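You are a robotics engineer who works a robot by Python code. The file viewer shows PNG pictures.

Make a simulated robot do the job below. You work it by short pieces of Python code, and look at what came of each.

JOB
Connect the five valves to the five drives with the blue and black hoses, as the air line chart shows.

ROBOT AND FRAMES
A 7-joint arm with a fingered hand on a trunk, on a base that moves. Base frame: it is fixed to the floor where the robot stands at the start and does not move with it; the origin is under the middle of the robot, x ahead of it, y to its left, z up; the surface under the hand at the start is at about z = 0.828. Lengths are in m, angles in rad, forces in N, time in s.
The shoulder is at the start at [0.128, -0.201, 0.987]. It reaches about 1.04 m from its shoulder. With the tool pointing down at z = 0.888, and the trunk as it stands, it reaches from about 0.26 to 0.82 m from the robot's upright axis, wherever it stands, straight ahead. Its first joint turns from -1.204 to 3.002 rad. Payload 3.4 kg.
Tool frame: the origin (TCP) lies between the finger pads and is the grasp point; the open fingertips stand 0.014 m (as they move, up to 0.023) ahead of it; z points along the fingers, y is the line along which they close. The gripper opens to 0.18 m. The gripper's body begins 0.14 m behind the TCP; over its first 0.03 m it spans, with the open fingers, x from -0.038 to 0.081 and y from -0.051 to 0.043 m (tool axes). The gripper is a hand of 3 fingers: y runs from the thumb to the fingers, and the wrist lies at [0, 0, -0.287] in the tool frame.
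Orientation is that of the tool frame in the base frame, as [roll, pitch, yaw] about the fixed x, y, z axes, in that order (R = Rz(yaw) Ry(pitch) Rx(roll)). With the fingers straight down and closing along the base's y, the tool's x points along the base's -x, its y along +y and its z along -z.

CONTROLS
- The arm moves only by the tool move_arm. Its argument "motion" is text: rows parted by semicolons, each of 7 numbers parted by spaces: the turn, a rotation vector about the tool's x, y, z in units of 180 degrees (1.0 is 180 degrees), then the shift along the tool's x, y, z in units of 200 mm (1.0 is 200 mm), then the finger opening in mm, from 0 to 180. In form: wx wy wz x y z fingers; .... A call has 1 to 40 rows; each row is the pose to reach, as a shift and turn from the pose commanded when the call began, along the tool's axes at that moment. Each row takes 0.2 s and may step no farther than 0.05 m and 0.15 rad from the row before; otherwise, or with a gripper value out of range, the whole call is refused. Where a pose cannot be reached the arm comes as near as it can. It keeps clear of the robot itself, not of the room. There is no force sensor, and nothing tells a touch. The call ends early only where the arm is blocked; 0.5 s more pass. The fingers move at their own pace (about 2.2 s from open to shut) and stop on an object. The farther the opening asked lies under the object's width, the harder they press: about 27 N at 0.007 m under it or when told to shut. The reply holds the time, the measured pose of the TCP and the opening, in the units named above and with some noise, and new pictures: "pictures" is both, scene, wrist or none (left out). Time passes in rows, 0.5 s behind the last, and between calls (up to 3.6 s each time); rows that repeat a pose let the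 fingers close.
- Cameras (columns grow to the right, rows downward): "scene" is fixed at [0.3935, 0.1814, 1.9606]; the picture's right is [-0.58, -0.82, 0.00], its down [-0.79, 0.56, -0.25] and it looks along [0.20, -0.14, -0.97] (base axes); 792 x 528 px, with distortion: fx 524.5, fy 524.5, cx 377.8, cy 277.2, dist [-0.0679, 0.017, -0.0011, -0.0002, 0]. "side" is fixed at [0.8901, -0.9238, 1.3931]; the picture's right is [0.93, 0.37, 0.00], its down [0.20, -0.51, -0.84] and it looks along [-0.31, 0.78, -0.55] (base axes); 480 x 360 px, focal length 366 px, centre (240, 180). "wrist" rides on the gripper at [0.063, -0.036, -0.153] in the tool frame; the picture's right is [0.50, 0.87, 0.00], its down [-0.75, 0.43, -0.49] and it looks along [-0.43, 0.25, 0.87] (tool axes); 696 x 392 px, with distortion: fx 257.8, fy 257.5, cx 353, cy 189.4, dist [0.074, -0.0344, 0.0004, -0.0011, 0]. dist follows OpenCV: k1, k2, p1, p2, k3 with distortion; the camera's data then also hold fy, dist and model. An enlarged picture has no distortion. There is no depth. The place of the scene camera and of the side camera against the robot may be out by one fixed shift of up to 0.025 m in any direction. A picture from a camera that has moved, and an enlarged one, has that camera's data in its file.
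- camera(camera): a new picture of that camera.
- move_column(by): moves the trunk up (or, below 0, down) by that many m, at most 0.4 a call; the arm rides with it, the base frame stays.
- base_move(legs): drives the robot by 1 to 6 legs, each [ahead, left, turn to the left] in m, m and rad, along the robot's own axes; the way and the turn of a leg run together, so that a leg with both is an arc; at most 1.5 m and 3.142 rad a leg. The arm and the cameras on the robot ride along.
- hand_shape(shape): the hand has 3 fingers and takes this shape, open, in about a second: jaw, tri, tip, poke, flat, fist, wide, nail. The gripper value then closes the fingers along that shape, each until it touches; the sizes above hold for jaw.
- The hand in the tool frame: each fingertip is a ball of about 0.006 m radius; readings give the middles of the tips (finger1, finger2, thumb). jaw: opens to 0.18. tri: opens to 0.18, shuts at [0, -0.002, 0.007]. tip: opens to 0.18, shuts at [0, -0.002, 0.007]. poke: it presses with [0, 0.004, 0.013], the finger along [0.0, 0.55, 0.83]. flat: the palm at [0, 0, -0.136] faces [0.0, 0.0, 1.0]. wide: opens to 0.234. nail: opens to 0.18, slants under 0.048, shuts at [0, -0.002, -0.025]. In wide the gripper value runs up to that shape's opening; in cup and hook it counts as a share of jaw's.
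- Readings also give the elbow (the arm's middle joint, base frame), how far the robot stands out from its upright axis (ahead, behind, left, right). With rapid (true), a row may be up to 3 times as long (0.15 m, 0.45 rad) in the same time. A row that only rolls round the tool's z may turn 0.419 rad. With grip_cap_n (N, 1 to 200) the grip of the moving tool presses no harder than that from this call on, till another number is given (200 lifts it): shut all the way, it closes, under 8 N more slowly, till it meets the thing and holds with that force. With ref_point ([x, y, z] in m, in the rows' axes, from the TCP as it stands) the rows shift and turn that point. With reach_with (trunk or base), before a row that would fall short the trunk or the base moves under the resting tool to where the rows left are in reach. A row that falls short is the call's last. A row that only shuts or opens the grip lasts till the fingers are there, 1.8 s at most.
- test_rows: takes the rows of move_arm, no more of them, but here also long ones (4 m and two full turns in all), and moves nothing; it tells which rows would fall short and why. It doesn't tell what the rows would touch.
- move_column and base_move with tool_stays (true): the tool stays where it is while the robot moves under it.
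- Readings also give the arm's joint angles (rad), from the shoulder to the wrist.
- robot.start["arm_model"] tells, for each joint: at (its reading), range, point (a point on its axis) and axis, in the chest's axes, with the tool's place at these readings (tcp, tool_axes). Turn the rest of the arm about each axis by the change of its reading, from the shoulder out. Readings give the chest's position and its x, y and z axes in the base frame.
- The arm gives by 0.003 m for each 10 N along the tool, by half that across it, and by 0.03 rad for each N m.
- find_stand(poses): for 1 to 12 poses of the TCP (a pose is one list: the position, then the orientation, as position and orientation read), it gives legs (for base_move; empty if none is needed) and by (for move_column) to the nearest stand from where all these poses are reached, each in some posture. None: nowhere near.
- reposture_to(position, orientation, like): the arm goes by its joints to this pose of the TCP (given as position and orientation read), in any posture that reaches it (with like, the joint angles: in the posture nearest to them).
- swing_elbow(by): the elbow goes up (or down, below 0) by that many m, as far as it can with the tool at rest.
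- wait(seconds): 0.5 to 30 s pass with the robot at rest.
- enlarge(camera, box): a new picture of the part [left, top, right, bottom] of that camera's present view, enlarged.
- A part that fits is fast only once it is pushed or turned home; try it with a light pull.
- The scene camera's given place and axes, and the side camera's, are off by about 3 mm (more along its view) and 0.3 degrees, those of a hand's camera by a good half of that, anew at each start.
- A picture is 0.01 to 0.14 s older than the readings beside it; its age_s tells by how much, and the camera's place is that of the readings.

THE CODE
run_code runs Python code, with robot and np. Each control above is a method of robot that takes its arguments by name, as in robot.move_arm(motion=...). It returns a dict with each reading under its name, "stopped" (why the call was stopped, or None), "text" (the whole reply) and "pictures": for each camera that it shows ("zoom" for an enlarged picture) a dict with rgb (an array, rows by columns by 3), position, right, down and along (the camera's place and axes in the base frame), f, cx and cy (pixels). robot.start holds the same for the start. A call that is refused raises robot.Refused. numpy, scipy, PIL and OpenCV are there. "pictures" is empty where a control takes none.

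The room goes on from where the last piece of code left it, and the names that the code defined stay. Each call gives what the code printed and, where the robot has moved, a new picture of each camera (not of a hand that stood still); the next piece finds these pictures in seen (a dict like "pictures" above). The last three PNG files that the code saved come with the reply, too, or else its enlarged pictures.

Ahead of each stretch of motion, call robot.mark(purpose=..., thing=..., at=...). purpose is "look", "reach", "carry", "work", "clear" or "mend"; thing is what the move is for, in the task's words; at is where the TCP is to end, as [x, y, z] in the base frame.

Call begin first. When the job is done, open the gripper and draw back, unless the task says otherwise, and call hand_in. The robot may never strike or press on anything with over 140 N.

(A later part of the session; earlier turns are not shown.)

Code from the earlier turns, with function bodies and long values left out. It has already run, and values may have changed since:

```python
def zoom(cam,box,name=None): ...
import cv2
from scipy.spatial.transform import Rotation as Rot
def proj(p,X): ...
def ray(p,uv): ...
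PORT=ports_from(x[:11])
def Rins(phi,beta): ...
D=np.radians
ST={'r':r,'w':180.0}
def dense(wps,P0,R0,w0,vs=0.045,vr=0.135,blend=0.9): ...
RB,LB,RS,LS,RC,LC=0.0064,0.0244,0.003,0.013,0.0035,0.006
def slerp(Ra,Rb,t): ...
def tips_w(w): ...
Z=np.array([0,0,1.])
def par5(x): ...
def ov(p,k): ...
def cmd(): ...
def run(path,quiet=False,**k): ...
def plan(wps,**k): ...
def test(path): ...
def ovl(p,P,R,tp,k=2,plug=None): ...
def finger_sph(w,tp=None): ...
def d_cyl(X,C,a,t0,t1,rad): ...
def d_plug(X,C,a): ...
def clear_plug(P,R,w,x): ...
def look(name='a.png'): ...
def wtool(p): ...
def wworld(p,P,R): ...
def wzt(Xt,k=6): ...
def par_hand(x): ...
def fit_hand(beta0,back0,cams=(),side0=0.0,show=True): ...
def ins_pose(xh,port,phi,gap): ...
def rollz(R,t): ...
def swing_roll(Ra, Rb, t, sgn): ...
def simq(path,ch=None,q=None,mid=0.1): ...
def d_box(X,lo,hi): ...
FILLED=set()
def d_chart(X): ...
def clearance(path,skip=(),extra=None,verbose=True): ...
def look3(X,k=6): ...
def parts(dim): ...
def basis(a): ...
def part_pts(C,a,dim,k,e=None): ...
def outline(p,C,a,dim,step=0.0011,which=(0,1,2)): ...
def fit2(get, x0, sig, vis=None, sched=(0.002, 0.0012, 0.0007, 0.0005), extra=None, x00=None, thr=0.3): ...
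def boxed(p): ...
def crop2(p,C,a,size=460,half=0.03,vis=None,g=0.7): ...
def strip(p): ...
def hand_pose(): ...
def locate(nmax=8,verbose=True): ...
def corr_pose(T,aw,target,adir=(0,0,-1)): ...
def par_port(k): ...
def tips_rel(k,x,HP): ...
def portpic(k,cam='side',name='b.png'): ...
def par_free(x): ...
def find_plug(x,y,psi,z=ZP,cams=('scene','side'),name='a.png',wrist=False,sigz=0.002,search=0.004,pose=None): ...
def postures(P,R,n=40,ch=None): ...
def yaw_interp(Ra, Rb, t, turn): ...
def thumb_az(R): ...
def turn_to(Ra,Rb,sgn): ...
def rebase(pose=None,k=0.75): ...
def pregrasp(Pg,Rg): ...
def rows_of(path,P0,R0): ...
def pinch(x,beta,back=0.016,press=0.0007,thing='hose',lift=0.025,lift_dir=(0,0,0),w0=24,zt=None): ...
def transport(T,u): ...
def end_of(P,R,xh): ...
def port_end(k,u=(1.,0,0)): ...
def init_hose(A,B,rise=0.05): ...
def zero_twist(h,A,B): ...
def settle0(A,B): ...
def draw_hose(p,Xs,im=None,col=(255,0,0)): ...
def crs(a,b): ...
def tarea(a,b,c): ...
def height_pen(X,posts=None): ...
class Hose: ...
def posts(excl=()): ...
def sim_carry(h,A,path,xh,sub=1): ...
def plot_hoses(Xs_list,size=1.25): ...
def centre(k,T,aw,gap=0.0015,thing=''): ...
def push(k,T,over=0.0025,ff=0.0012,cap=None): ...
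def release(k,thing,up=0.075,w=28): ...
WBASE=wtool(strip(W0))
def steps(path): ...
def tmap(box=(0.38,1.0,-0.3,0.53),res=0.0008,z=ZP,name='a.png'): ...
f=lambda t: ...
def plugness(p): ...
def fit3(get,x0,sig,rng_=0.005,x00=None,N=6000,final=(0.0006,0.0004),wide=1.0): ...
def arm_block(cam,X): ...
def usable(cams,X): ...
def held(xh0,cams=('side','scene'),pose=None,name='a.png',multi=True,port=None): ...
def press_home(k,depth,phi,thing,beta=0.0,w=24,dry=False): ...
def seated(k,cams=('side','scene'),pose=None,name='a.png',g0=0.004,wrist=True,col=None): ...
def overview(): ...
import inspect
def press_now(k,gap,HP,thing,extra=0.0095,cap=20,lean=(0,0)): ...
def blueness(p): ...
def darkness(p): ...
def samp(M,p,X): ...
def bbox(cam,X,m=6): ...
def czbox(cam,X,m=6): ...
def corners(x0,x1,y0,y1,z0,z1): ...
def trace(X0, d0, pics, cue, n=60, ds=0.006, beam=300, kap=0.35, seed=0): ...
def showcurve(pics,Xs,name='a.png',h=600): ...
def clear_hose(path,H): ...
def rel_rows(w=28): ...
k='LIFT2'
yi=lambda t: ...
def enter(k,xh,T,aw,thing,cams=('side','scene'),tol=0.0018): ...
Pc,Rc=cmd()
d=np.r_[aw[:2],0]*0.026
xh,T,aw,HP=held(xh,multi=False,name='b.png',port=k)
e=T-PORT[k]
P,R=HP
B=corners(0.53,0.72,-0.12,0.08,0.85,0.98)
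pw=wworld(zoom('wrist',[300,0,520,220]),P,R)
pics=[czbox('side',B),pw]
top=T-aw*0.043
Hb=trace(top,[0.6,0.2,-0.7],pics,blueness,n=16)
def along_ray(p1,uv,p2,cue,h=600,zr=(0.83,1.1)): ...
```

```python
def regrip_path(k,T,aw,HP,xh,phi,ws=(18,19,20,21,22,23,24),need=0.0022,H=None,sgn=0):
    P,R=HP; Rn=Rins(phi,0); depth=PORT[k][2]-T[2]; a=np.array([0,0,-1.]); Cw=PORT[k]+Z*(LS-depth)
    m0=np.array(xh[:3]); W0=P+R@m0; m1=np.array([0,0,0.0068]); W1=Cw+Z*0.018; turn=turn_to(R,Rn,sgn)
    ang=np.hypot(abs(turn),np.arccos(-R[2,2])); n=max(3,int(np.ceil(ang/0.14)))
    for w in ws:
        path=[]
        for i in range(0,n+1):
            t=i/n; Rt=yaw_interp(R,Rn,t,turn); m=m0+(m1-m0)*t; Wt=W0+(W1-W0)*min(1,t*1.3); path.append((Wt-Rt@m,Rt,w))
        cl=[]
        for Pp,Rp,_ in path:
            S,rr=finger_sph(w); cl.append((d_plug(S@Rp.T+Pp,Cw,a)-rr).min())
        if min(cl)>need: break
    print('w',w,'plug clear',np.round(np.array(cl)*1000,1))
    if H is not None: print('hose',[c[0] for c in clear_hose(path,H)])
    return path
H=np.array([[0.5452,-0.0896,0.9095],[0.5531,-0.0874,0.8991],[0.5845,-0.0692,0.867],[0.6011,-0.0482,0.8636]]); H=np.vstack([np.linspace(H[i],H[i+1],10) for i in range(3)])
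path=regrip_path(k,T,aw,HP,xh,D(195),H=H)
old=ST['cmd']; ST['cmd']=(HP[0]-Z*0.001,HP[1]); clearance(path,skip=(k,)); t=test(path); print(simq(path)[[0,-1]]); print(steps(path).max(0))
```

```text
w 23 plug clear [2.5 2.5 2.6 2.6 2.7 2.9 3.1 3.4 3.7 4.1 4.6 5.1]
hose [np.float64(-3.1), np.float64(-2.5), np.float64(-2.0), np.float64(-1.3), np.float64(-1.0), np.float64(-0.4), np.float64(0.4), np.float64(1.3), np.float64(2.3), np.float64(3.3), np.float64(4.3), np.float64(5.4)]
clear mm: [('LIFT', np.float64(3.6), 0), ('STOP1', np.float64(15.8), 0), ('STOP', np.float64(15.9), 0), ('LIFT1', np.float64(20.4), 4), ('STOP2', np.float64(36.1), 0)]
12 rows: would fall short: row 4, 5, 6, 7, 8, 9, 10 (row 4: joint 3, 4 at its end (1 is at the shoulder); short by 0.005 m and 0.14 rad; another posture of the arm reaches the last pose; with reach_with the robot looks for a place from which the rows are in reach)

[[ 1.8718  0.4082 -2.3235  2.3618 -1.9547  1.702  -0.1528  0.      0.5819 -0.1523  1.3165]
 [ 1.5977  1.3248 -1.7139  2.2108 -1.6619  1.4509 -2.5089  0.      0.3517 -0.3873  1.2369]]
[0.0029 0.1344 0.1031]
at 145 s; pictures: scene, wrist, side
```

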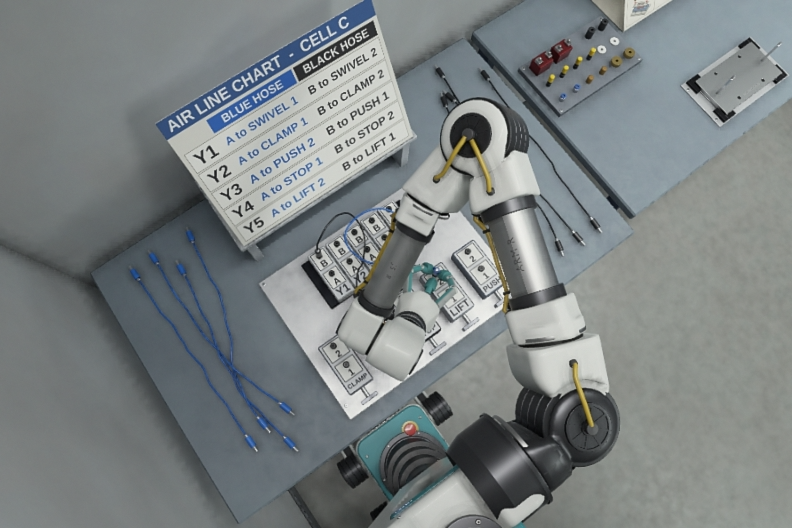

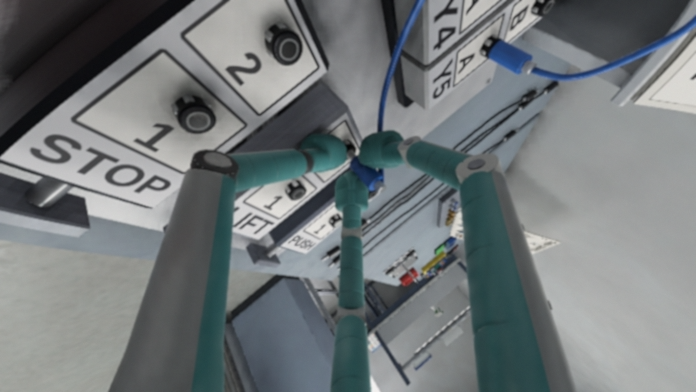

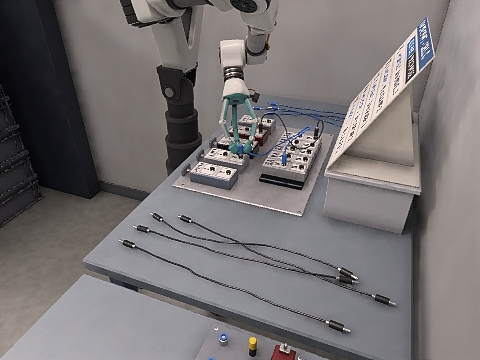

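```python
def regrip_path(k,T,aw,HP,xh,phi,ws=(20,21,22,23,24,25,26),need=0.0022,H=None,sgn=0,pw=1.0):
    P,R=HP; Rn=Rins(phi,0); depth=PORT[k][2]-T[2]; a=np.array([0,0,-1.]); Cw=PORT[k]+Z*(LS-depth)
    m0=np.array(xh[:3]); W0=P+R@m0; m1=np.array([0,0,0.0068]); W1=Cw+Z*0.018; turn=turn_to(R,Rn,sgn); Rb0=Rot.from_rotvec([0,0,-turn]).as_matrix()@Rn
    ts=np.linspace(0,1,101); t1=1-(1-ts)**pw; t2=ts**pw
    Rs=[Rot.from_rotvec([0,0,turn*b]).as_matrix()@slerp(R,Rb0,a_) for a_,b in zip(t1,t2)]; L=np.r_[0,np.cumsum([Rot.from_matrix(Rs[i].T@Rs[i+1]).magnitude() for i in range(100)])]
    n=max(3,int(np.ceil(L[-1]/0.138))); ids=[int(np.abs(L-L[-1]*i/n).argmin()) for i in range(n+1)]
    for w in ws:
        path=[]
        for i in ids:
            Rt=Rs[i]; m=m0+(m1-m0)*t1[i]; Wt=W0+(W1-W0)*min(1,ts[i]*1.3); path.append((Wt-Rt@m,Rt,w))
        cl=[]
        for Pp,Rp,_ in path:
            S,rr=finger_sph(w); cl.append((d_plug(S@Rp.T+Pp,Cw,a)-rr).min())
        if min(cl)>need: break
    print('w',w,'plug clear',np.round(np.array(cl)*1000,1))
    if H is not None: print('hose',[float(c[0]) for c in clear_hose(path,H)])
    return path
for pw in (1.5,2.0):
    path=regrip_path(k,T,aw,HP,xh,D(190),H=H,pw=pw)
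    clearance(path,skip=(k,)); t=test(path); print(simq(path)[:,3]); print(steps(path).max(0))
```

```text
w 23 plug clear [2.5 2.5 2.6 2.8 3.1 3.5 3.9 4.2 4.5 4.8 5.  5.1]
hose [-3.1, -4.3, -4.6, -4.2, -4.0, -3.3, -2.3, -1.3, 0.1, 1.4, 2.7, 4.3]
clear mm: [('LIFT', np.float64(3.6), 0), ('STOP1', np.float64(15.8), 0), ('STOP', np.float64(15.9), 0), ('LIFT1', np.float64(25.6), 4), ('STOP2', np.float64(36.1), 0)]
12 rows: every row is in reach

[2.3618 2.4148 2.4546 2.4665 2.4521 2.4204 2.3773 2.335  2.2883 2.2517 2.2266 2.211 ]
[0.0038 0.1468 0.1244]
w 23 plug clear [2.5 2.5 2.6 2.9 3.4 3.8 4.2 4.5 4.8 4.9 5.  5.1 5.1]
hose [-3.1, -4.7, -5.7, -5.1, -4.6, -4.1, -3.5, -2.6, -1.5, -0.2, 1.1, 2.6, 4.3]
clear mm: [('LIFT', np.float64(3.6), 0), ('STOP1', np.float64(15.8), 0), ('STOP', np.float64(15.9), 0), ('LIFT1', np.float64(26.4), 0), ('STOP2', np.float64(36.1), 0)]
13 rows: every row is in reach

[2.3618 2.3978 2.417  2.4125 2.389  2.3529 2.3158 2.2832 2.2542 2.2338 2.2211 2.2134 2.211 ]
[0.0038 0.1402 0.1313]
at 145 s; pictures: scene, wrist, side
```

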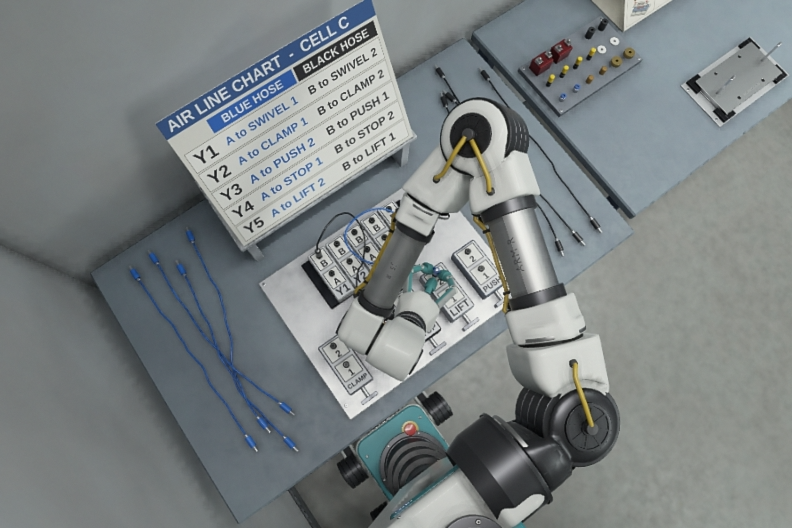

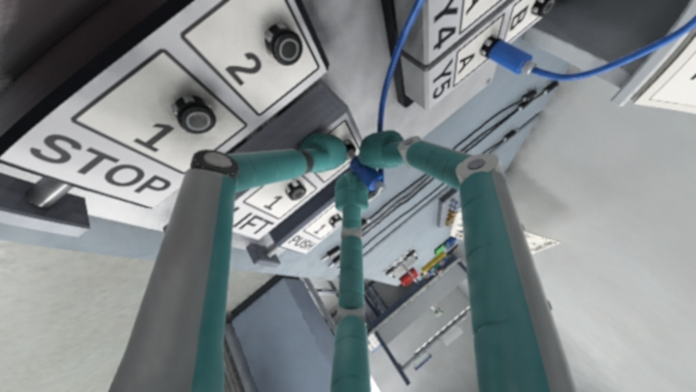

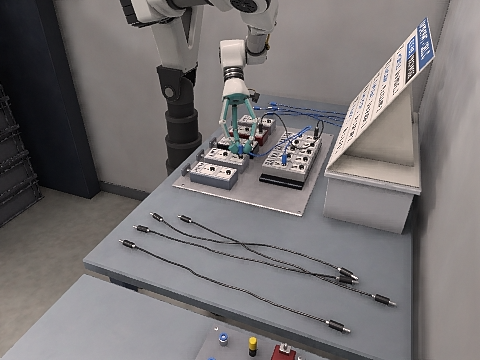

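```python
src=inspect.getsource(regrip_path).replace("pw=1.0):","pw=1.0,hg=0.018,late=False):").replace("W1=Cw+Z*0.018","W1=Cw+Z*hg").replace("Wt=W0+(W1-W0)*min(1,ts[i]*1.3)","Wt=W0+(W1-W0)*(np.array([min(1,ts[i]*2)]*2+[ts[i]**3]) if late else min(1,ts[i]*1.3))")
exec(src); REGSRC=src
for pw in (1.25,1.4):
    path=regrip_path(k,T,aw,HP,xh,D(190),H=H,pw=pw,hg=0.014,late=True,ws=(22,23))
    print(clear_hose(path,H)[:4]); clearance(path,skip=(k,)); t=test(path); print(simq(path)[:,3]); print(steps(path).max(0))
P_,R_,w_=path[0]; print(tips_w(23)@R_.T+P_, np.array(ST['r']['fingertips'])@HP[1].T+HP[0])
```

```text
w 23 plug clear [2.5 2.4 2.5 2.6 2.7 2.9 3.3 3.7 4.1 4.5 4.9 5.1]
hose [-3.1, -3.6, -3.5, -3.5, -3.4, -3.0, -2.2, -1.3, -0.1, 1.2, 2.9, 4.3]
[(np.float64(-3.1), 1, 12), (np.float64(-3.6), 1, 12), (np.float64(-3.5), 0, 12), (np.float64(-3.5), 0, 12)]
clear mm: [('LIFT', np.float64(3.6), 0), ('STOP1', np.float64(15.8), 0), ('STOP', np.float64(15.9), 0), ('LIFT1', np.float64(21.1), 5), ('STOP2', np.float64(36.1), 0)]
12 rows: every row is in reach

[2.3618 2.4283 2.4784 2.4833 2.4833 2.4721 2.431  2.3858 2.3314 2.2845 2.2379 2.2092]
[0.0026 0.1389 0.1134]
w 23 plug clear [2.5 2.4 2.5 2.6 2.9 3.1 3.5 4.  4.3 4.7 4.9 5.1]
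hose [-3.1, -4.1, -4.3, -4.5, -4.5, -4.1, -3.3, -2.1, -0.7, 0.8, 2.6, 4.3]
[(np.float64(-3.1), 1, 12), (np.float64(-4.1), 1, 12), (np.float64(-4.3), 1, 12), (np.float64(-4.5), 0, 12)]
clear mm: [('LIFT', np.float64(3.6), 0), ('STOP1', np.float64(15.8), 0), ('STOP', np.float64(15.9), 0), ('LIFT1', np.float64(22.3), 6), ('STOP2', np.float64(36.1), 0)]
12 rows: every row is in reach

[2.3618 2.4233 2.4633 2.4792 2.4697 2.4402 2.3973 2.3477 2.3032 2.2624 2.2289 2.2092]
[0.003  0.14   0.1298]
[[ 0.5564 -0.0811  0.889 ]
 [ 0.5305 -0.0968  0.8903]
 [ 0.5329 -0.073   0.8716]] [[ 0.552  -0.0817  0.8857]
 [ 0.5338 -0.0918  0.8875]
 [ 0.5349 -0.0769  0.8756]]
at 145 s; pictures: scene, wrist, side
```

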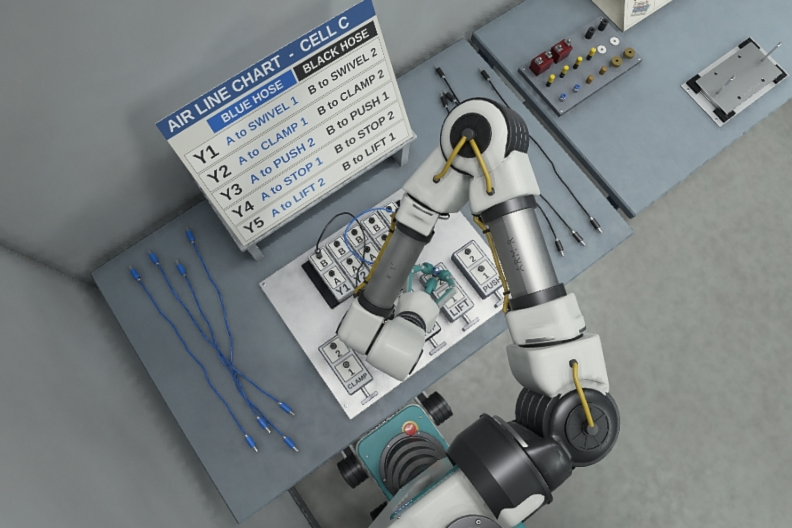

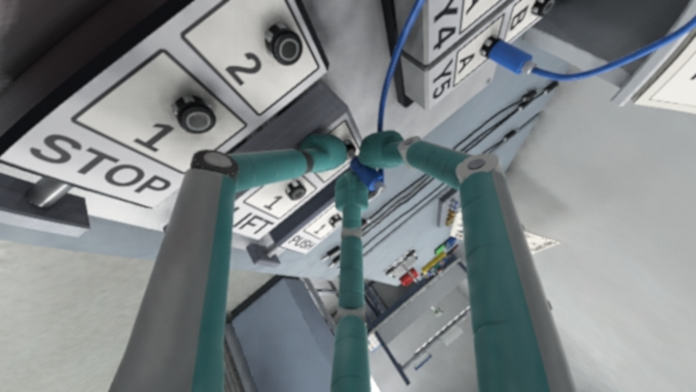

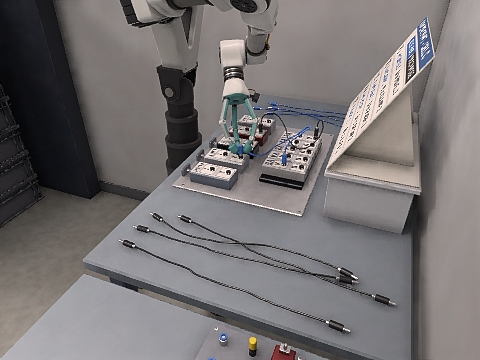

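```python
path=regrip_path(k,T,aw,HP,xh,D(190),H=H,pw=1.4,hg=0.014,late=True,ws=(22,))
n=len(path); nv=np.array([np.cos(D(120)),np.sin(D(120)),0])
path=[(p[0]+nv*0.0035*np.interp(i,[0,5,n-2],[0.8,1,0]),p[1],p[2]) for i,p in enumerate(path)]
Cw=PORT[k]+Z*(LS-0.004); print([float(c[0]) for c in clear_hose(path,H)]); print([round(float((d_plug(finger_sph(22)[0]@p[1].T+p[0],Cw,np.array([0,0,-1.]))-finger_sph(22)[1]).min()*1000),1) for p in path])
clearance(path,skip=(k,)); t=test(path)
if 'every row' in t:
    robot.mark(purpose='work',thing='blue hose plug in LIFT 2: regrip to press it home',at=list(map(float,path[-1][0])))
    r=run(path); HP=locate(); print((HP[0]-path[-1][0])*1000)
    xs,im=seated(k,g0=0.009,col='blue',pose=HP); portpic(k)
```

```text
w 22 plug clear [2.1 2.  2.  2.2 2.4 2.6 3.1 3.5 3.8 4.2 4.4 4.6]
hose [-2.9, -4.0, -4.2, -4.2, -4.2, -3.9, -3.2, -2.1, -0.8, 0.7, 2.5, 4.0]
[-0.1, -1.0, -1.3, -1.3, -1.1, -0.6, -0.5, -0.0, 0.6, 1.4, 2.5, 4.0]
[3.0, 2.8, 2.3, 1.8, 1.4, 1.1, 1.4, 1.9, 2.7, 3.6, 4.4, 4.6]
clear mm: [('LIFT', np.float64(4.0), 0), ('STOP1', np.float64(15.3), 0), ('STOP', np.float64(15.3), 0), ('LIFT1', np.float64(22.2), 6), ('STOP2', np.float64(35.9), 0)]
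12 rows: every row is in reach

t 148.3 pos [0.5458, -0.0924, 0.8991] ori [3.141, -0.008, 1.743] w 0.0216 stopped None
 tips [[0.0153, 0.009, 0.0066], [-0.0152, 0.0096, 0.0081], [0.0001, -0.0174, 0.0065]] 
 q [1.897, 1.3, -2.07, 2.224, -1.642, 1.346, -2.398] elbow [0.3571, -0.3796, 1.2703] chest [0.2104, 0.1718, 1.2462]
 err mm [ 0.5 -1.3 -1.2] cam [ 0.6 -1.9 -0.2] rad [ 0.008   0.0008 -0.0023]
rings [('STOP2', [0.3, 0.4]), ('PUSH2', [0.0, 0.7]), ('Y3A', [-0.5, 0.2]), ('Y2A', [-0.6, -0.2]), ('Y3B', [-0.9, 0.1])] 
 corr [-0.3 -0.5  0.6] [ 0.0014 -0.0017  0.0012] res 0.5
[ 0.1207 -1.5587 -0.3509]
LIFT2 gap mm 9.3 tilt [-0.087  0.063] off [0.1 0.1] ['side', 'scene'] [(38, 29), (55, 21), (59, 38)]
at 148 s; pictures: scene, wrist, side, a.png, b.png
```

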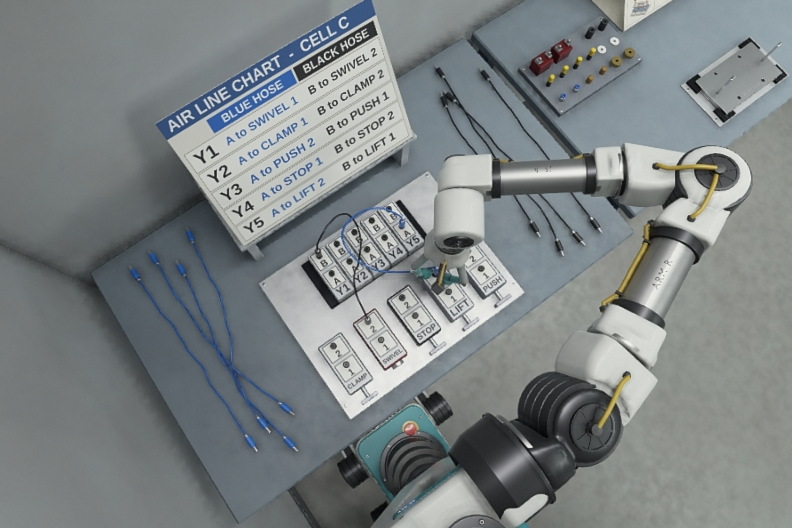

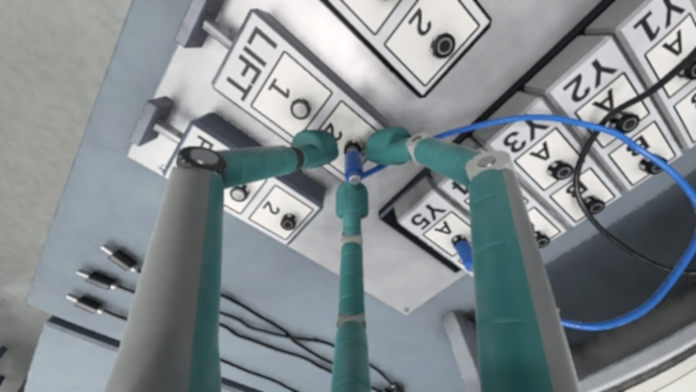

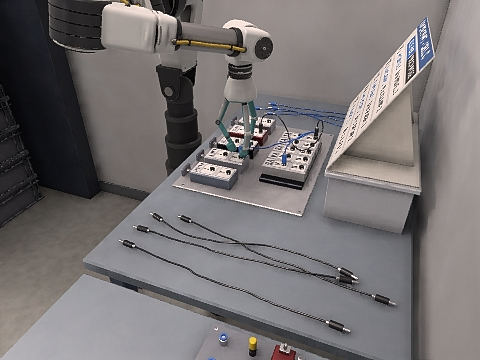

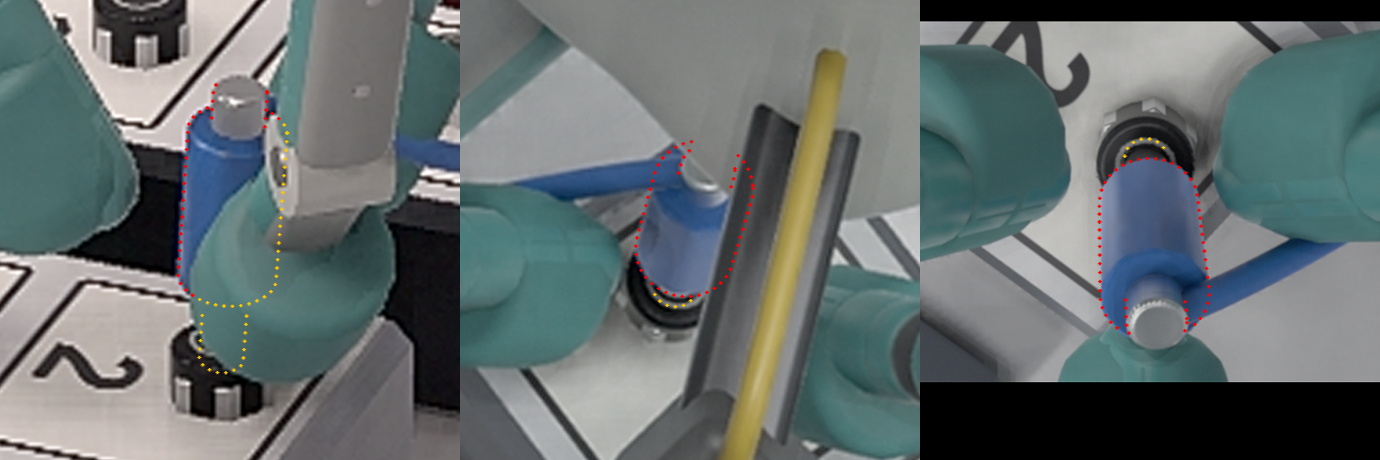

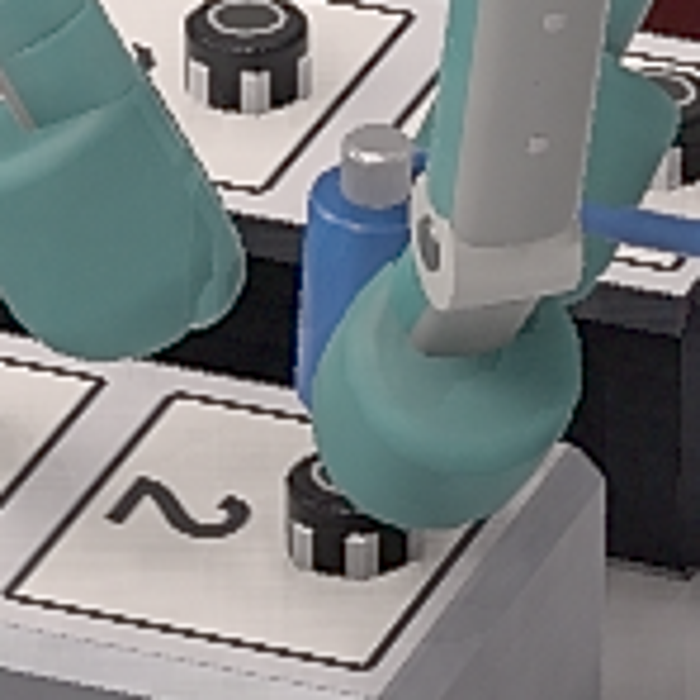

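```python
def press_now(k,gap,HP,thing,extra=0.0095,cap=20,hg=0.018):
    Pc,Rc=cmd(); P,R=HP; Rn=Rins(thumb_az(R),0); Pn=PORT[k]+Z*(gap+hg+0.0068)
    ST['cmd']=(P,R); Pn[2]=np.clip(P[2],Pn[2]-0.002,Pn[2]+0.001); tot=gap+extra; n=max(3,int(np.ceil(tot/0.0048)))
    robot.mark(purpose='work',thing=thing,at=list(map(float,Pn-Z*gap)))
    path=[(Pn,Rn,ST['w']-3),(Pn,Rn,4)]+[(Pn-Z*tot*(i+1)/n,Rn,4) for i in range(n)]
    r=run(path,grip_cap_n=cap); FILLED.add(k); HP=locate(); off=(HP[0]-cmd()[0])*1000; print('arm gave mm',off,'went down',(Pn[2]-HP[0][2])*1000); return HP
HP=press_now(k,0.0093,HP,'blue hose plug in LIFT 2',hg=0.014)
xs,im=seated(k,g0=0.001,col='blue',pose=HP); portpic(k);
```

```text
t 150.6 pos [0.5441, -0.0901, 0.8869] ori [3.14, 0.005, 1.746] w 0.0128 stopped None
 tips [[0.0077, 0.0005, 0.0044], [-0.0076, 0.0074, 0.0063], [0.0001, -0.0082, 0.0049]] 
 q [1.864, 1.276, -2.075, 2.218, -1.676, 1.326, -2.374] elbow [0.3658, -0.3796, 1.2681] chest [0.2097, 0.1728, 1.2463]
 err mm [-1.2  1.   5.8] cam [-0.5  1.9  3.9] rad [-0.0046 -0.0024  0.0018]
rings [('STOP2', [-0.6, 0.5]), ('PUSH2', [-0.5, 1.5]), ('Y3A', [-2.0, 0.5]), ('Y2A', [-2.1, -0.0]), ('Y3B', [-2.6, 0.5])] 
 corr [ 0.3 -0.7  1.2] [ 0.0015 -0.0019 -0.0005] res 0.2
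arm gave mm [-0.3803  0.4258  6.1812] went down 12.61880798282955
LIFT2 gap mm 1.1 tilt [-0.022 -0.013] off [0.3 0.4] ['side'] [(28, 14), (29, 23)]
at 151 s; pictures: scene, wrist, side, a.png, b.png
```

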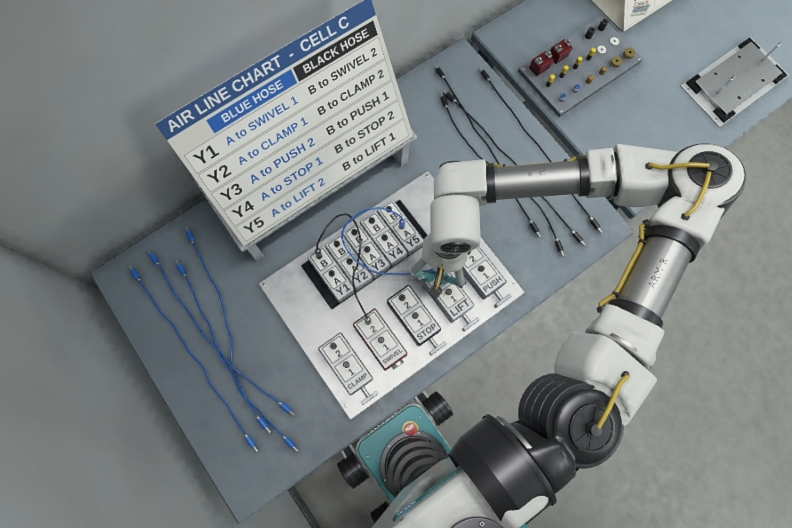

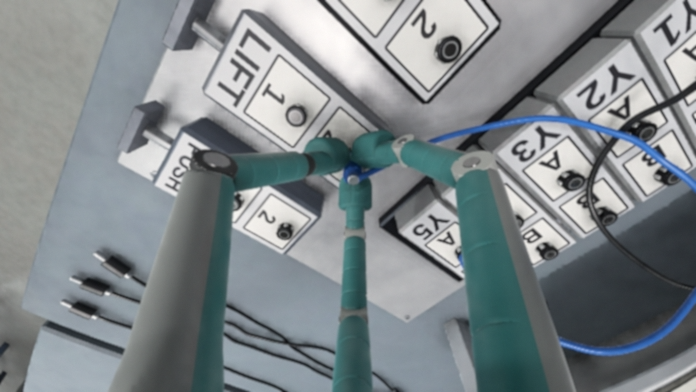

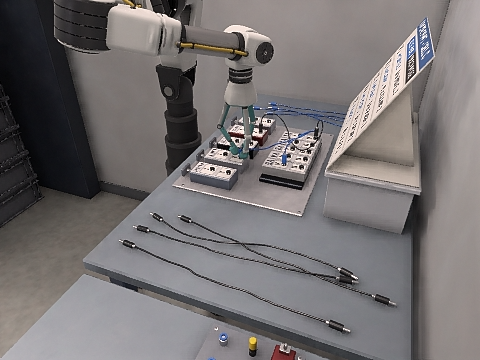

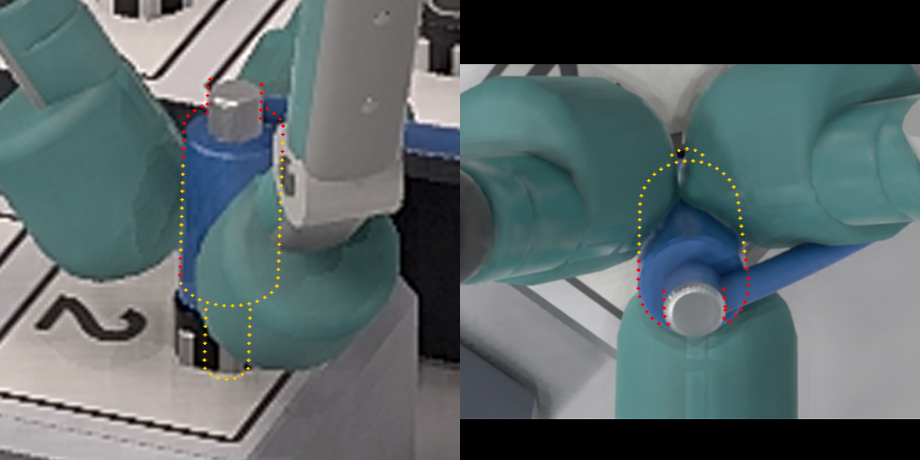

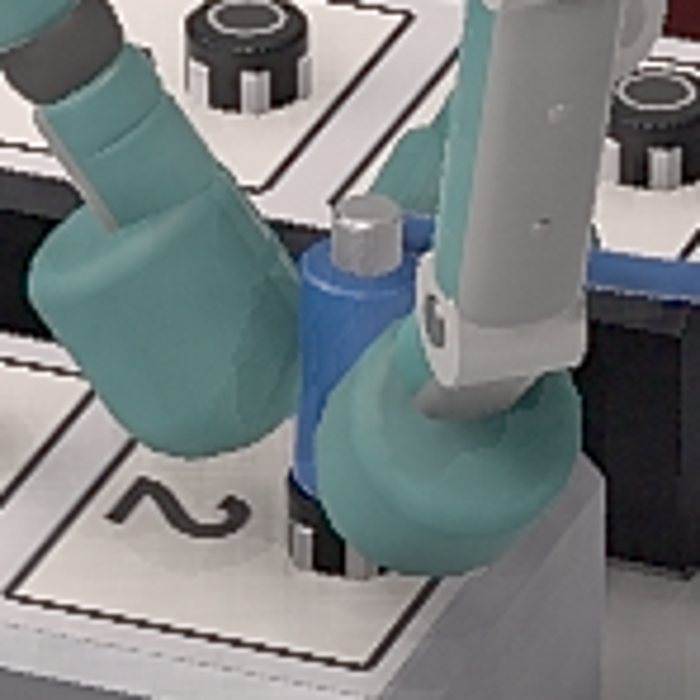

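```python
r=release(k,'blue hose plug in LIFT 2',up=0.08)
xs,im=seated(k,g0=0.001,col='blue',pose=locate(),name='c.png')
overview();
```

```text
t 151.9 pos [0.5466, -0.0916, 0.9668] ori [3.141, 0.001, 1.744] w 0.027 stopped None
 tips [[0.0179, 0.0102, 0.0074], [-0.0171, 0.0099, 0.0072], [0.0001, -0.02, 0.0073]] 
 q [1.974, 1.311, -1.951, 2.239, -1.518, 1.499, -2.402] elbow [0.3543, -0.3859, 1.2819] chest [0.2119, 0.172, 1.2467]
 err mm [ 1.3 -0.5  0.7] cam [ 1.1 -0.3  0.4] rad [-0.0009 -0.0008 -0.0002]
rings [('STOP2', [-0.2, 0.1]), ('PUSH2', [-0.4, 0.2]), ('Y3A', [-0.4, -0.0]), ('Y2A', [-0.4, -0.1]), ('Y1A', [-0.4, -0.3]), ('Y3B', [-0.7, -0.1])] 
 corr [ 0.2 -0.2  0.2] [ 0.0007 -0.0009  0.0009] res 0.2
LIFT2 gap mm 1.0 tilt [-0.014 -0.022] off [0.3 0.1] ['side'] [(56, 40), (36, 28)]
at 152 s; pictures: scene, wrist, side, c.png, a.png, b.png
```

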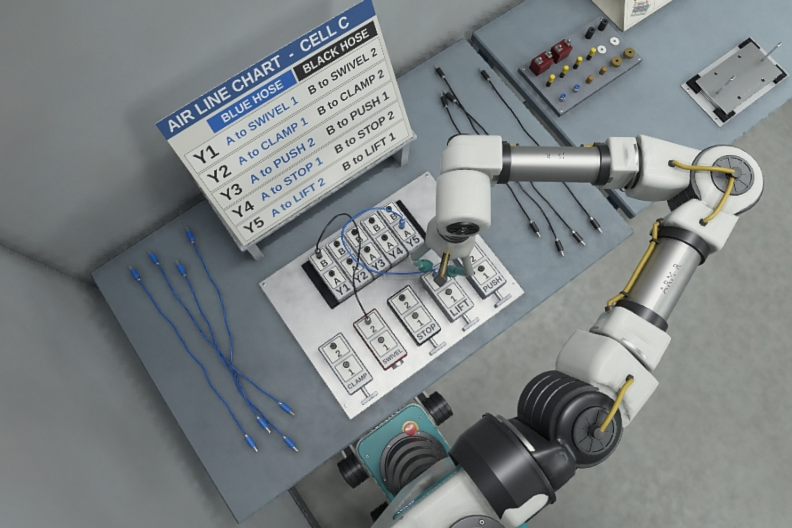

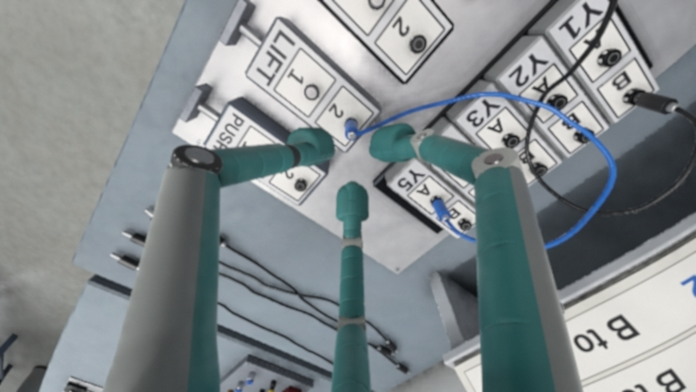

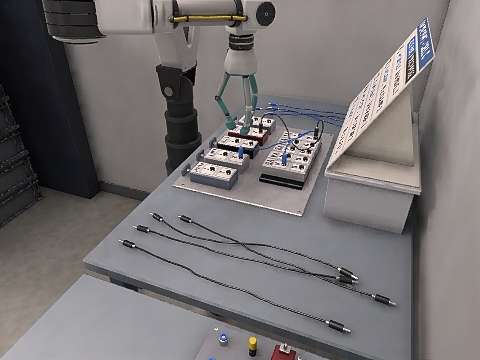

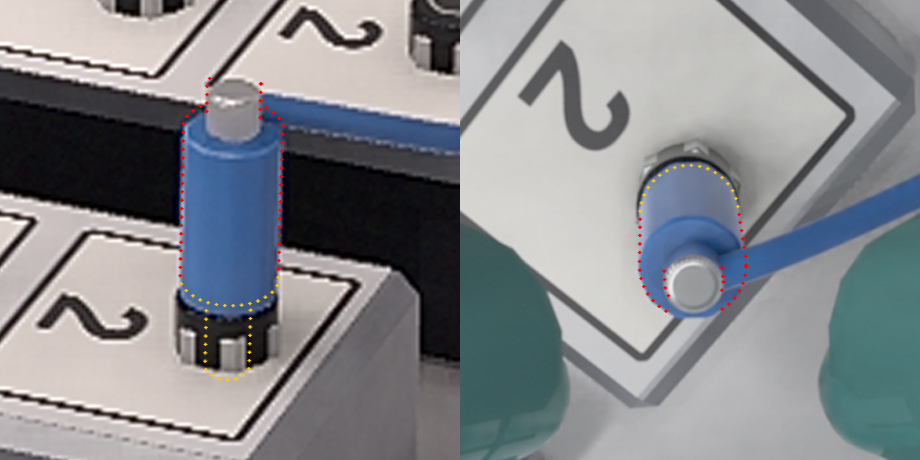

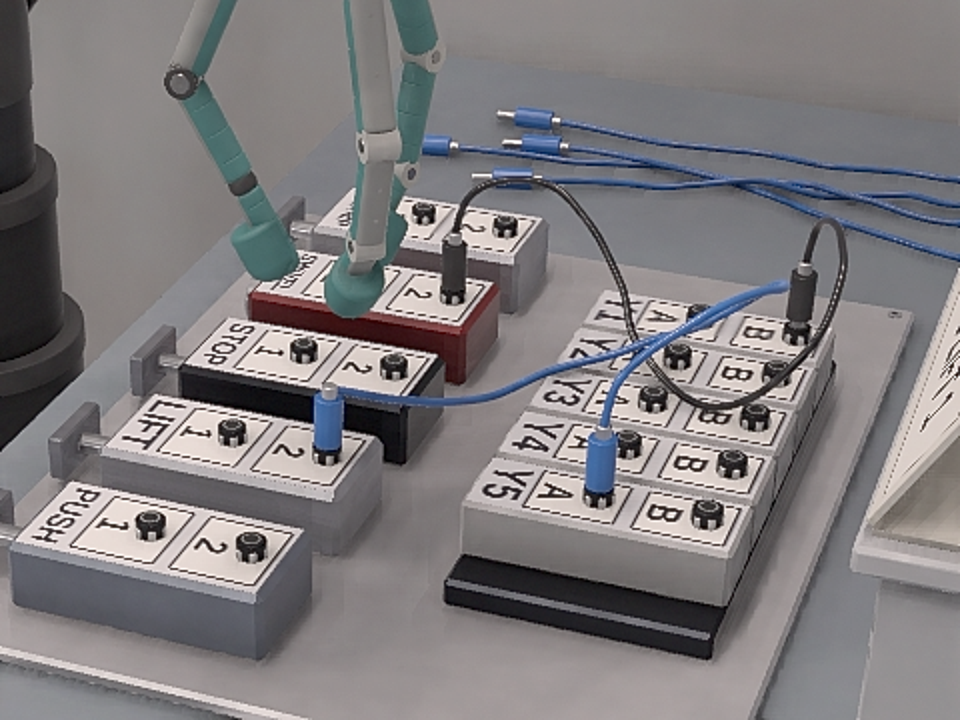

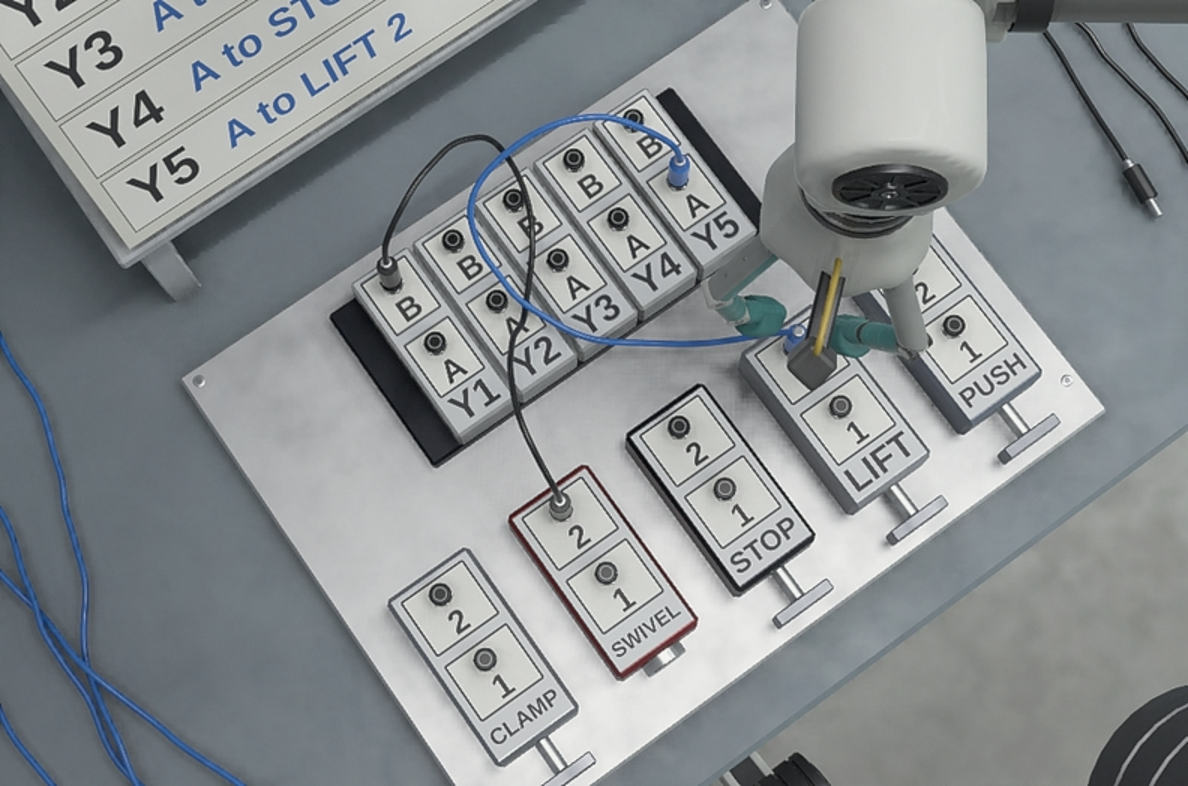

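```python
P,R=locate(verbose=False)
B=corners(0.50,0.79,-0.14,0.14,0.86,0.99)
def views(B,wrist=True):
    pics=[czbox('scene',B),czbox('side',B)]
    if wrist:
        P,R=hand_pose(); b=wworld(WBASE,P,R); u=proj(b,B); pics.append(wworld(zoom('wrist',[*np.maximum(u.min(0),0),*np.minimum(u.max(0),[696,392])]),P,R))
    return pics
pics=views(B)
def ridge(col):
    def f(p):
        a=p['rgb'].astype(np.float32); pxm=p['f']/np.linalg.norm(np.array([0.65,0,0.92])-p['position']); r=max(1.0,0.0018*pxm)
        if col=='blue': g=np.clip((a[...,2]-a[...,0])/(a.sum(2)/3+20),0,0.6)/0.6
        else:
            g=-np.log(a.mean(2)+15)*(1.3); g=g-1.5*np.clip((a[...,2]-a[...,0])/(a.sum(2)/3+20)-0.2,0,1)
        ks=int(r*3.4)|1; th=cv2.morphologyEx(cv2.GaussianBlur(g,(0,0),r*0.45),cv2.MORPH_TOPHAT,cv2.getStructuringElement(cv2.MORPH_ELLIPSE,(ks,ks)))
        return np.clip(th/0.6,0,1)
    return f
Hb1=trace(PORT['Y5A']+Z*0.030,[0.1,0.3,1],pics,ridge('blue'),n=70,kap=0.2,beam=400)
Hk1=trace(PORT['Y1B']+Z*0.034,[0.1,-0.3,1],pics,ridge('black'),n=70,kap=0.2,beam=400)
print(np.c_[Hb1[::5],Hk1[::5]]); showcurve(pics,[Hb1,Hk1],h=520)
```

```text
[[ 0.6735 -0.0948  0.9084  0.7211  0.0895  0.9124]
 [ 0.6815 -0.0882  0.9362  0.7288  0.0766  0.9379]
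 [ 0.7015 -0.0709  0.9494  0.7407  0.0514  0.9467]
 [ 0.7182 -0.0467  0.953   0.749   0.0229  0.9425]
 [ 0.7255 -0.0185  0.9474  0.7475 -0.0025  0.9278]
 [ 0.7248  0.0093  0.9363  0.7331 -0.0104  0.9032]
 [ 0.7128  0.031   0.9213  0.7126 -0.007   0.882 ]
 [ 0.6905  0.0367  0.9028  0.6888  0.0066  0.8709]
 [ 0.6656  0.0332  0.8864  0.6663  0.0259  0.8747]
 [ 0.6395  0.022   0.8775  0.6478  0.044   0.8888]
 [ 0.6157  0.0049  0.8721  0.6331  0.0588  0.91  ]
 [ 0.5979 -0.0189  0.8691  0.6125  0.0712  0.9278]
 [ 0.58   -0.0422  0.8745  0.5858  0.0808  0.935 ]
 [ 0.5642 -0.0657  0.8841  0.5581  0.0852  0.9254]
 [ 0.5492 -0.0883  0.8968  0.5453  0.0865  0.8994]]
at 152 s; pictures: none, as the robot has not moved
```

View /tmp/a.png

```text
The path /tmp/a.png does not exist. Please provide a valid path.
```

```python
import os; print(os.getcwd())
showcurve(pics[:2],[Hb1,Hk1],h=620,name='c.png')
tmap((0.36,1.02,-0.58,-0.15),0.0006,name='b.png');
```

```text
/workdir/runs/start0
at 152 s; pictures: c.png, b.png
```

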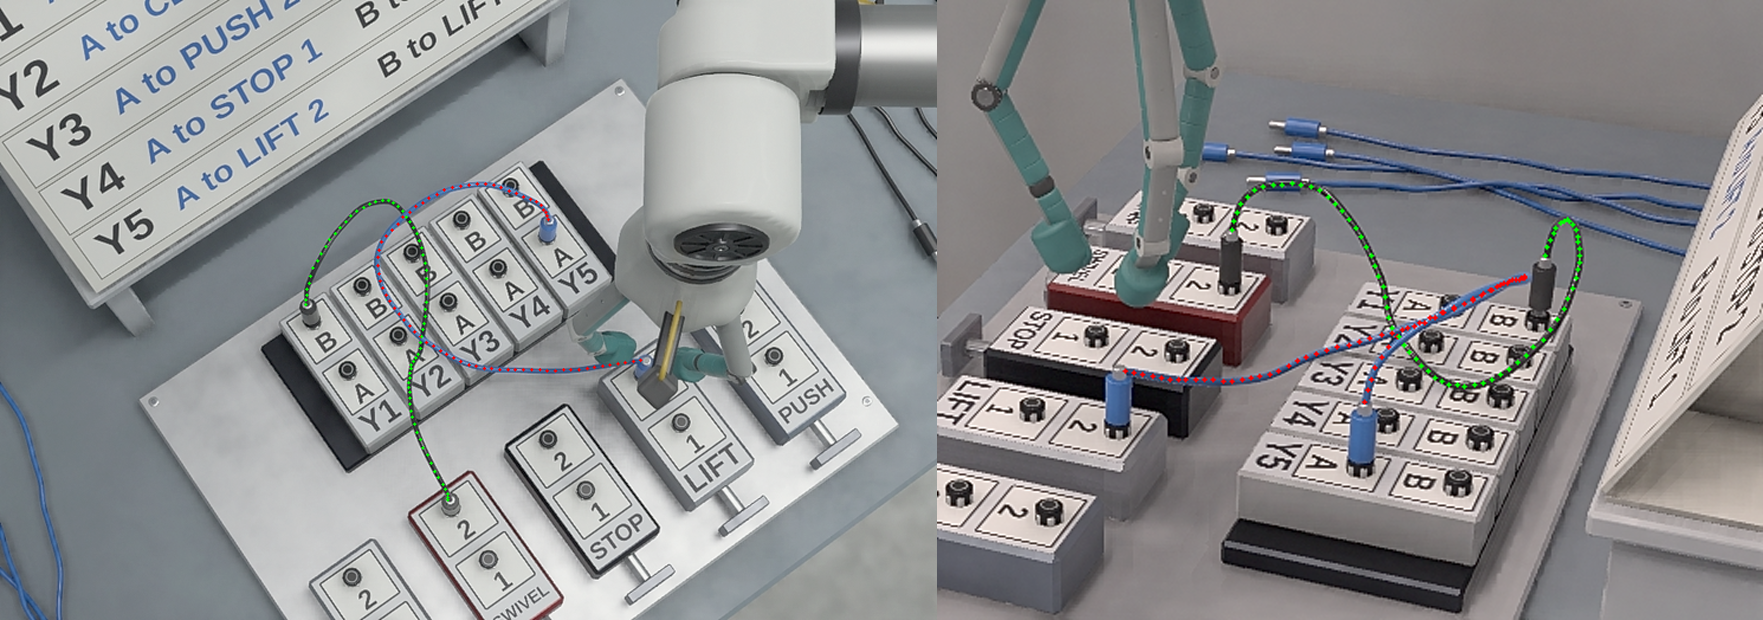

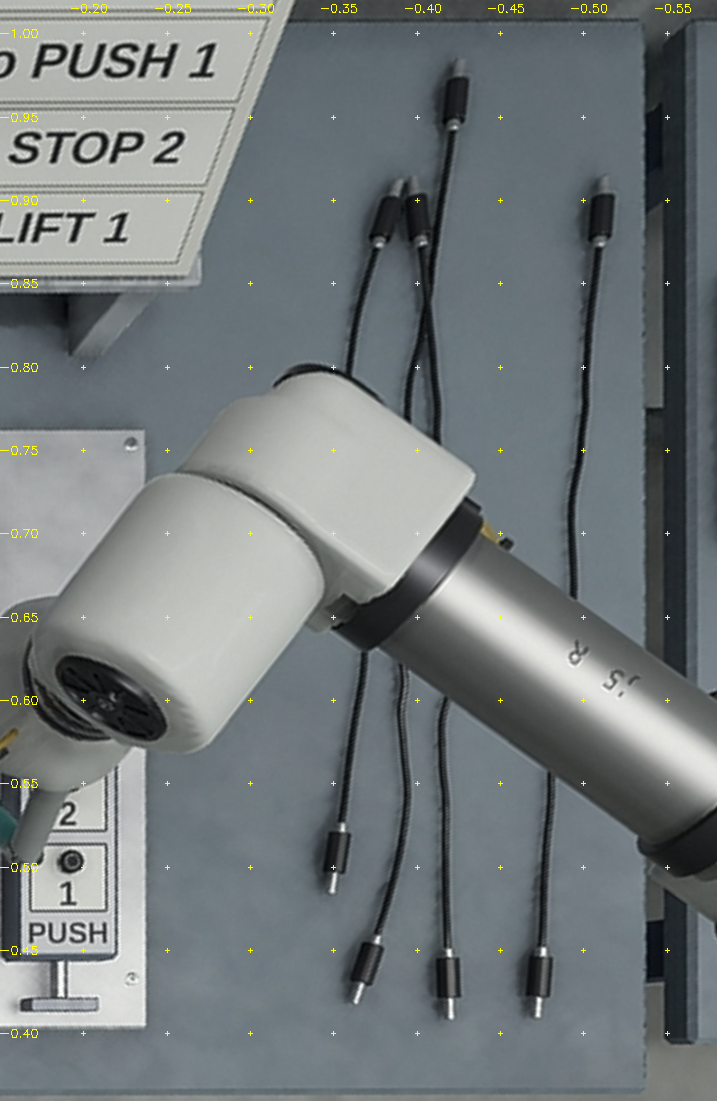

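```python
Hb1=Hb1[:71]; Hk1=Hk1[:70]
def resamp(H,ds=0.002):
    s=np.r_[0,np.cumsum(np.linalg.norm(np.diff(H,axis=0),axis=1))]; t=np.arange(0,s[-1],ds); return np.stack([np.interp(t,s,H[:,i]) for i in range(3)],1)
for i in range(27,37): d=Hb1[i+1]-Hb1[i-1]; print(i,Hb1[i],round(np.degrees(np.arctan2(d[1],d[0]))))
rebase(locate(verbose=False),k=0.6)
X=Hb1[32]; Rg=Rins(D(85),0); Pg=X+np.array([0,0,-0.017+0.0068])+Rg[:,1]*0.002
Pc,Rc=cmd(); turn=turn_to(Rc,Rg,-1); yi=lambda t:yaw_interp(Rc,Rg,t,turn)
pa=plan([(np.array([0.59,-0.06,1.005]),yi(0.3),26),(np.r_[Pg[:2]+[-0.01,0],0.985],Rg,22),(Pg+Z*0.03,Rg,22,0.8),(Pg,Rg,22,0.5)],blend=0.6)+[(Pg,Rg,5)]
clearance(pa); print([c[0] for c in clear_hose(pa,resamp(Hb1))][-8:]); print([c[0] for c in clear_hose(pa,resamp(Hk1))][-8:]); t=test(pa)
Rn=Rins(D(100),0)
wps=[(np.array([0.695,0.025,0.975]),Rg,5,0.8),(np.array([0.66,-0.03,1.035]),Rg,5),(np.array([0.635,-0.12,1.055]),Rn,5),(np.array([0.635,-0.21,1.0]),Rn,5),(np.array([0.645,-0.255,0.915]),Rn,5,0.8)]
pb=dense(wps,Pg,Rg,5,blend=0.7); clearance(pb); t=test(pa+pb)
print([round(float(np.linalg.norm(p[0]+Z*0.01-PORT['Y5A']-Z*0.03)+np.linalg.norm(p[0]+Z*0.01-PORT['LIFT2']-Z*0.027)),3) for p in pb]); print(simq(pa+pb)[::4])
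```

```text
27 [0.7225 0.0199 0.9314] 113
28 [0.7201 0.0241 0.9279] 124
29 [0.717  0.028  0.9245] 137
30 [0.7128 0.031  0.9213] 147
31 [0.7087 0.0334 0.9178] 153
32 [0.7044 0.0353 0.914 ] 162
33 [0.6998 0.0363 0.9103] 172
34 [0.6951 0.0367 0.9065] 178
35 [0.6905 0.0367 0.9028] -177
36 [0.6858 0.0362 0.8991] -173
clear mm: [('Y2B', np.float64(14.7), 18), ('Y2A', np.float64(18.9), 17), ('Y1B', np.float64(18.9), 17), ('valves', np.float64(21.0), 17), ('Y3B', np.float64(21.0), 17)]
[np.float64(51.1), np.float64(45.7), np.float64(38.9), np.float64(21.3), np.float64(-4.3), np.float64(3.7), np.float64(3.0), np.float64(1.9)]
[np.float64(70.0), np.float64(59.9), np.float64(47.8), np.float64(31.4), np.float64(11.5), np.float64(0.4), np.float64(-2.0), np.float64(1.1)]
19 rows: every row is in reach

clear mm: [('Y2B', np.float64(30.5), 0), ('Y1B', np.float64(32.6), 0), ('Y2A', np.float64(33.4), 0), ('Y3B', np.float64(35.7), 0), ('valves', np.float64(37.1), 0)]
32 rows: every row is in reach

[0.333, 0.336, 0.339, 0.337, 0.337, 0.337, 0.339, 0.334, 0.333, 0.335, 0.338, 0.349, 0.357]
[[ 1.872   1.3021 -1.8326  2.2114 -1.5167  1.5281 -2.3475  0.      0.358  -0.3873  1.2718]
 [ 1.8141  1.1555 -1.6941  2.0926 -1.4635  1.591  -1.7992  0.      0.4095 -0.3636  1.2796]
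 [ 1.794   0.9979 -1.7061  1.9642 -1.4665  1.5567 -1.2471  0.      0.4601 -0.3303  1.2853]
 [ 1.7781  0.8485 -1.7239  1.8179 -1.4644  1.5239 -0.7213  0.      0.503  -0.2918  1.2886]
 [ 1.6635  0.7741 -1.768   1.718  -1.5508  1.4129 -0.5425  0.      0.5251 -0.2705  1.2567]
 [ 1.7028  0.8037 -1.7321  1.7498 -1.5187  1.4723 -0.5428  0.      0.5171 -0.2791  1.2687]
 [ 1.8703  1.1042 -1.6764  1.8932 -1.4154  1.6608 -0.8286  0.      0.4237 -0.3536  1.2948]
 [ 1.7385  1.3868 -1.659   1.8193 -1.5368  1.6095 -1.3105  0.      0.3298 -0.397   1.2556]]
at 152 s; pictures: scene, wrist, side, 825_zoom.png, 826_zoom.png, 827_zoom.png
```

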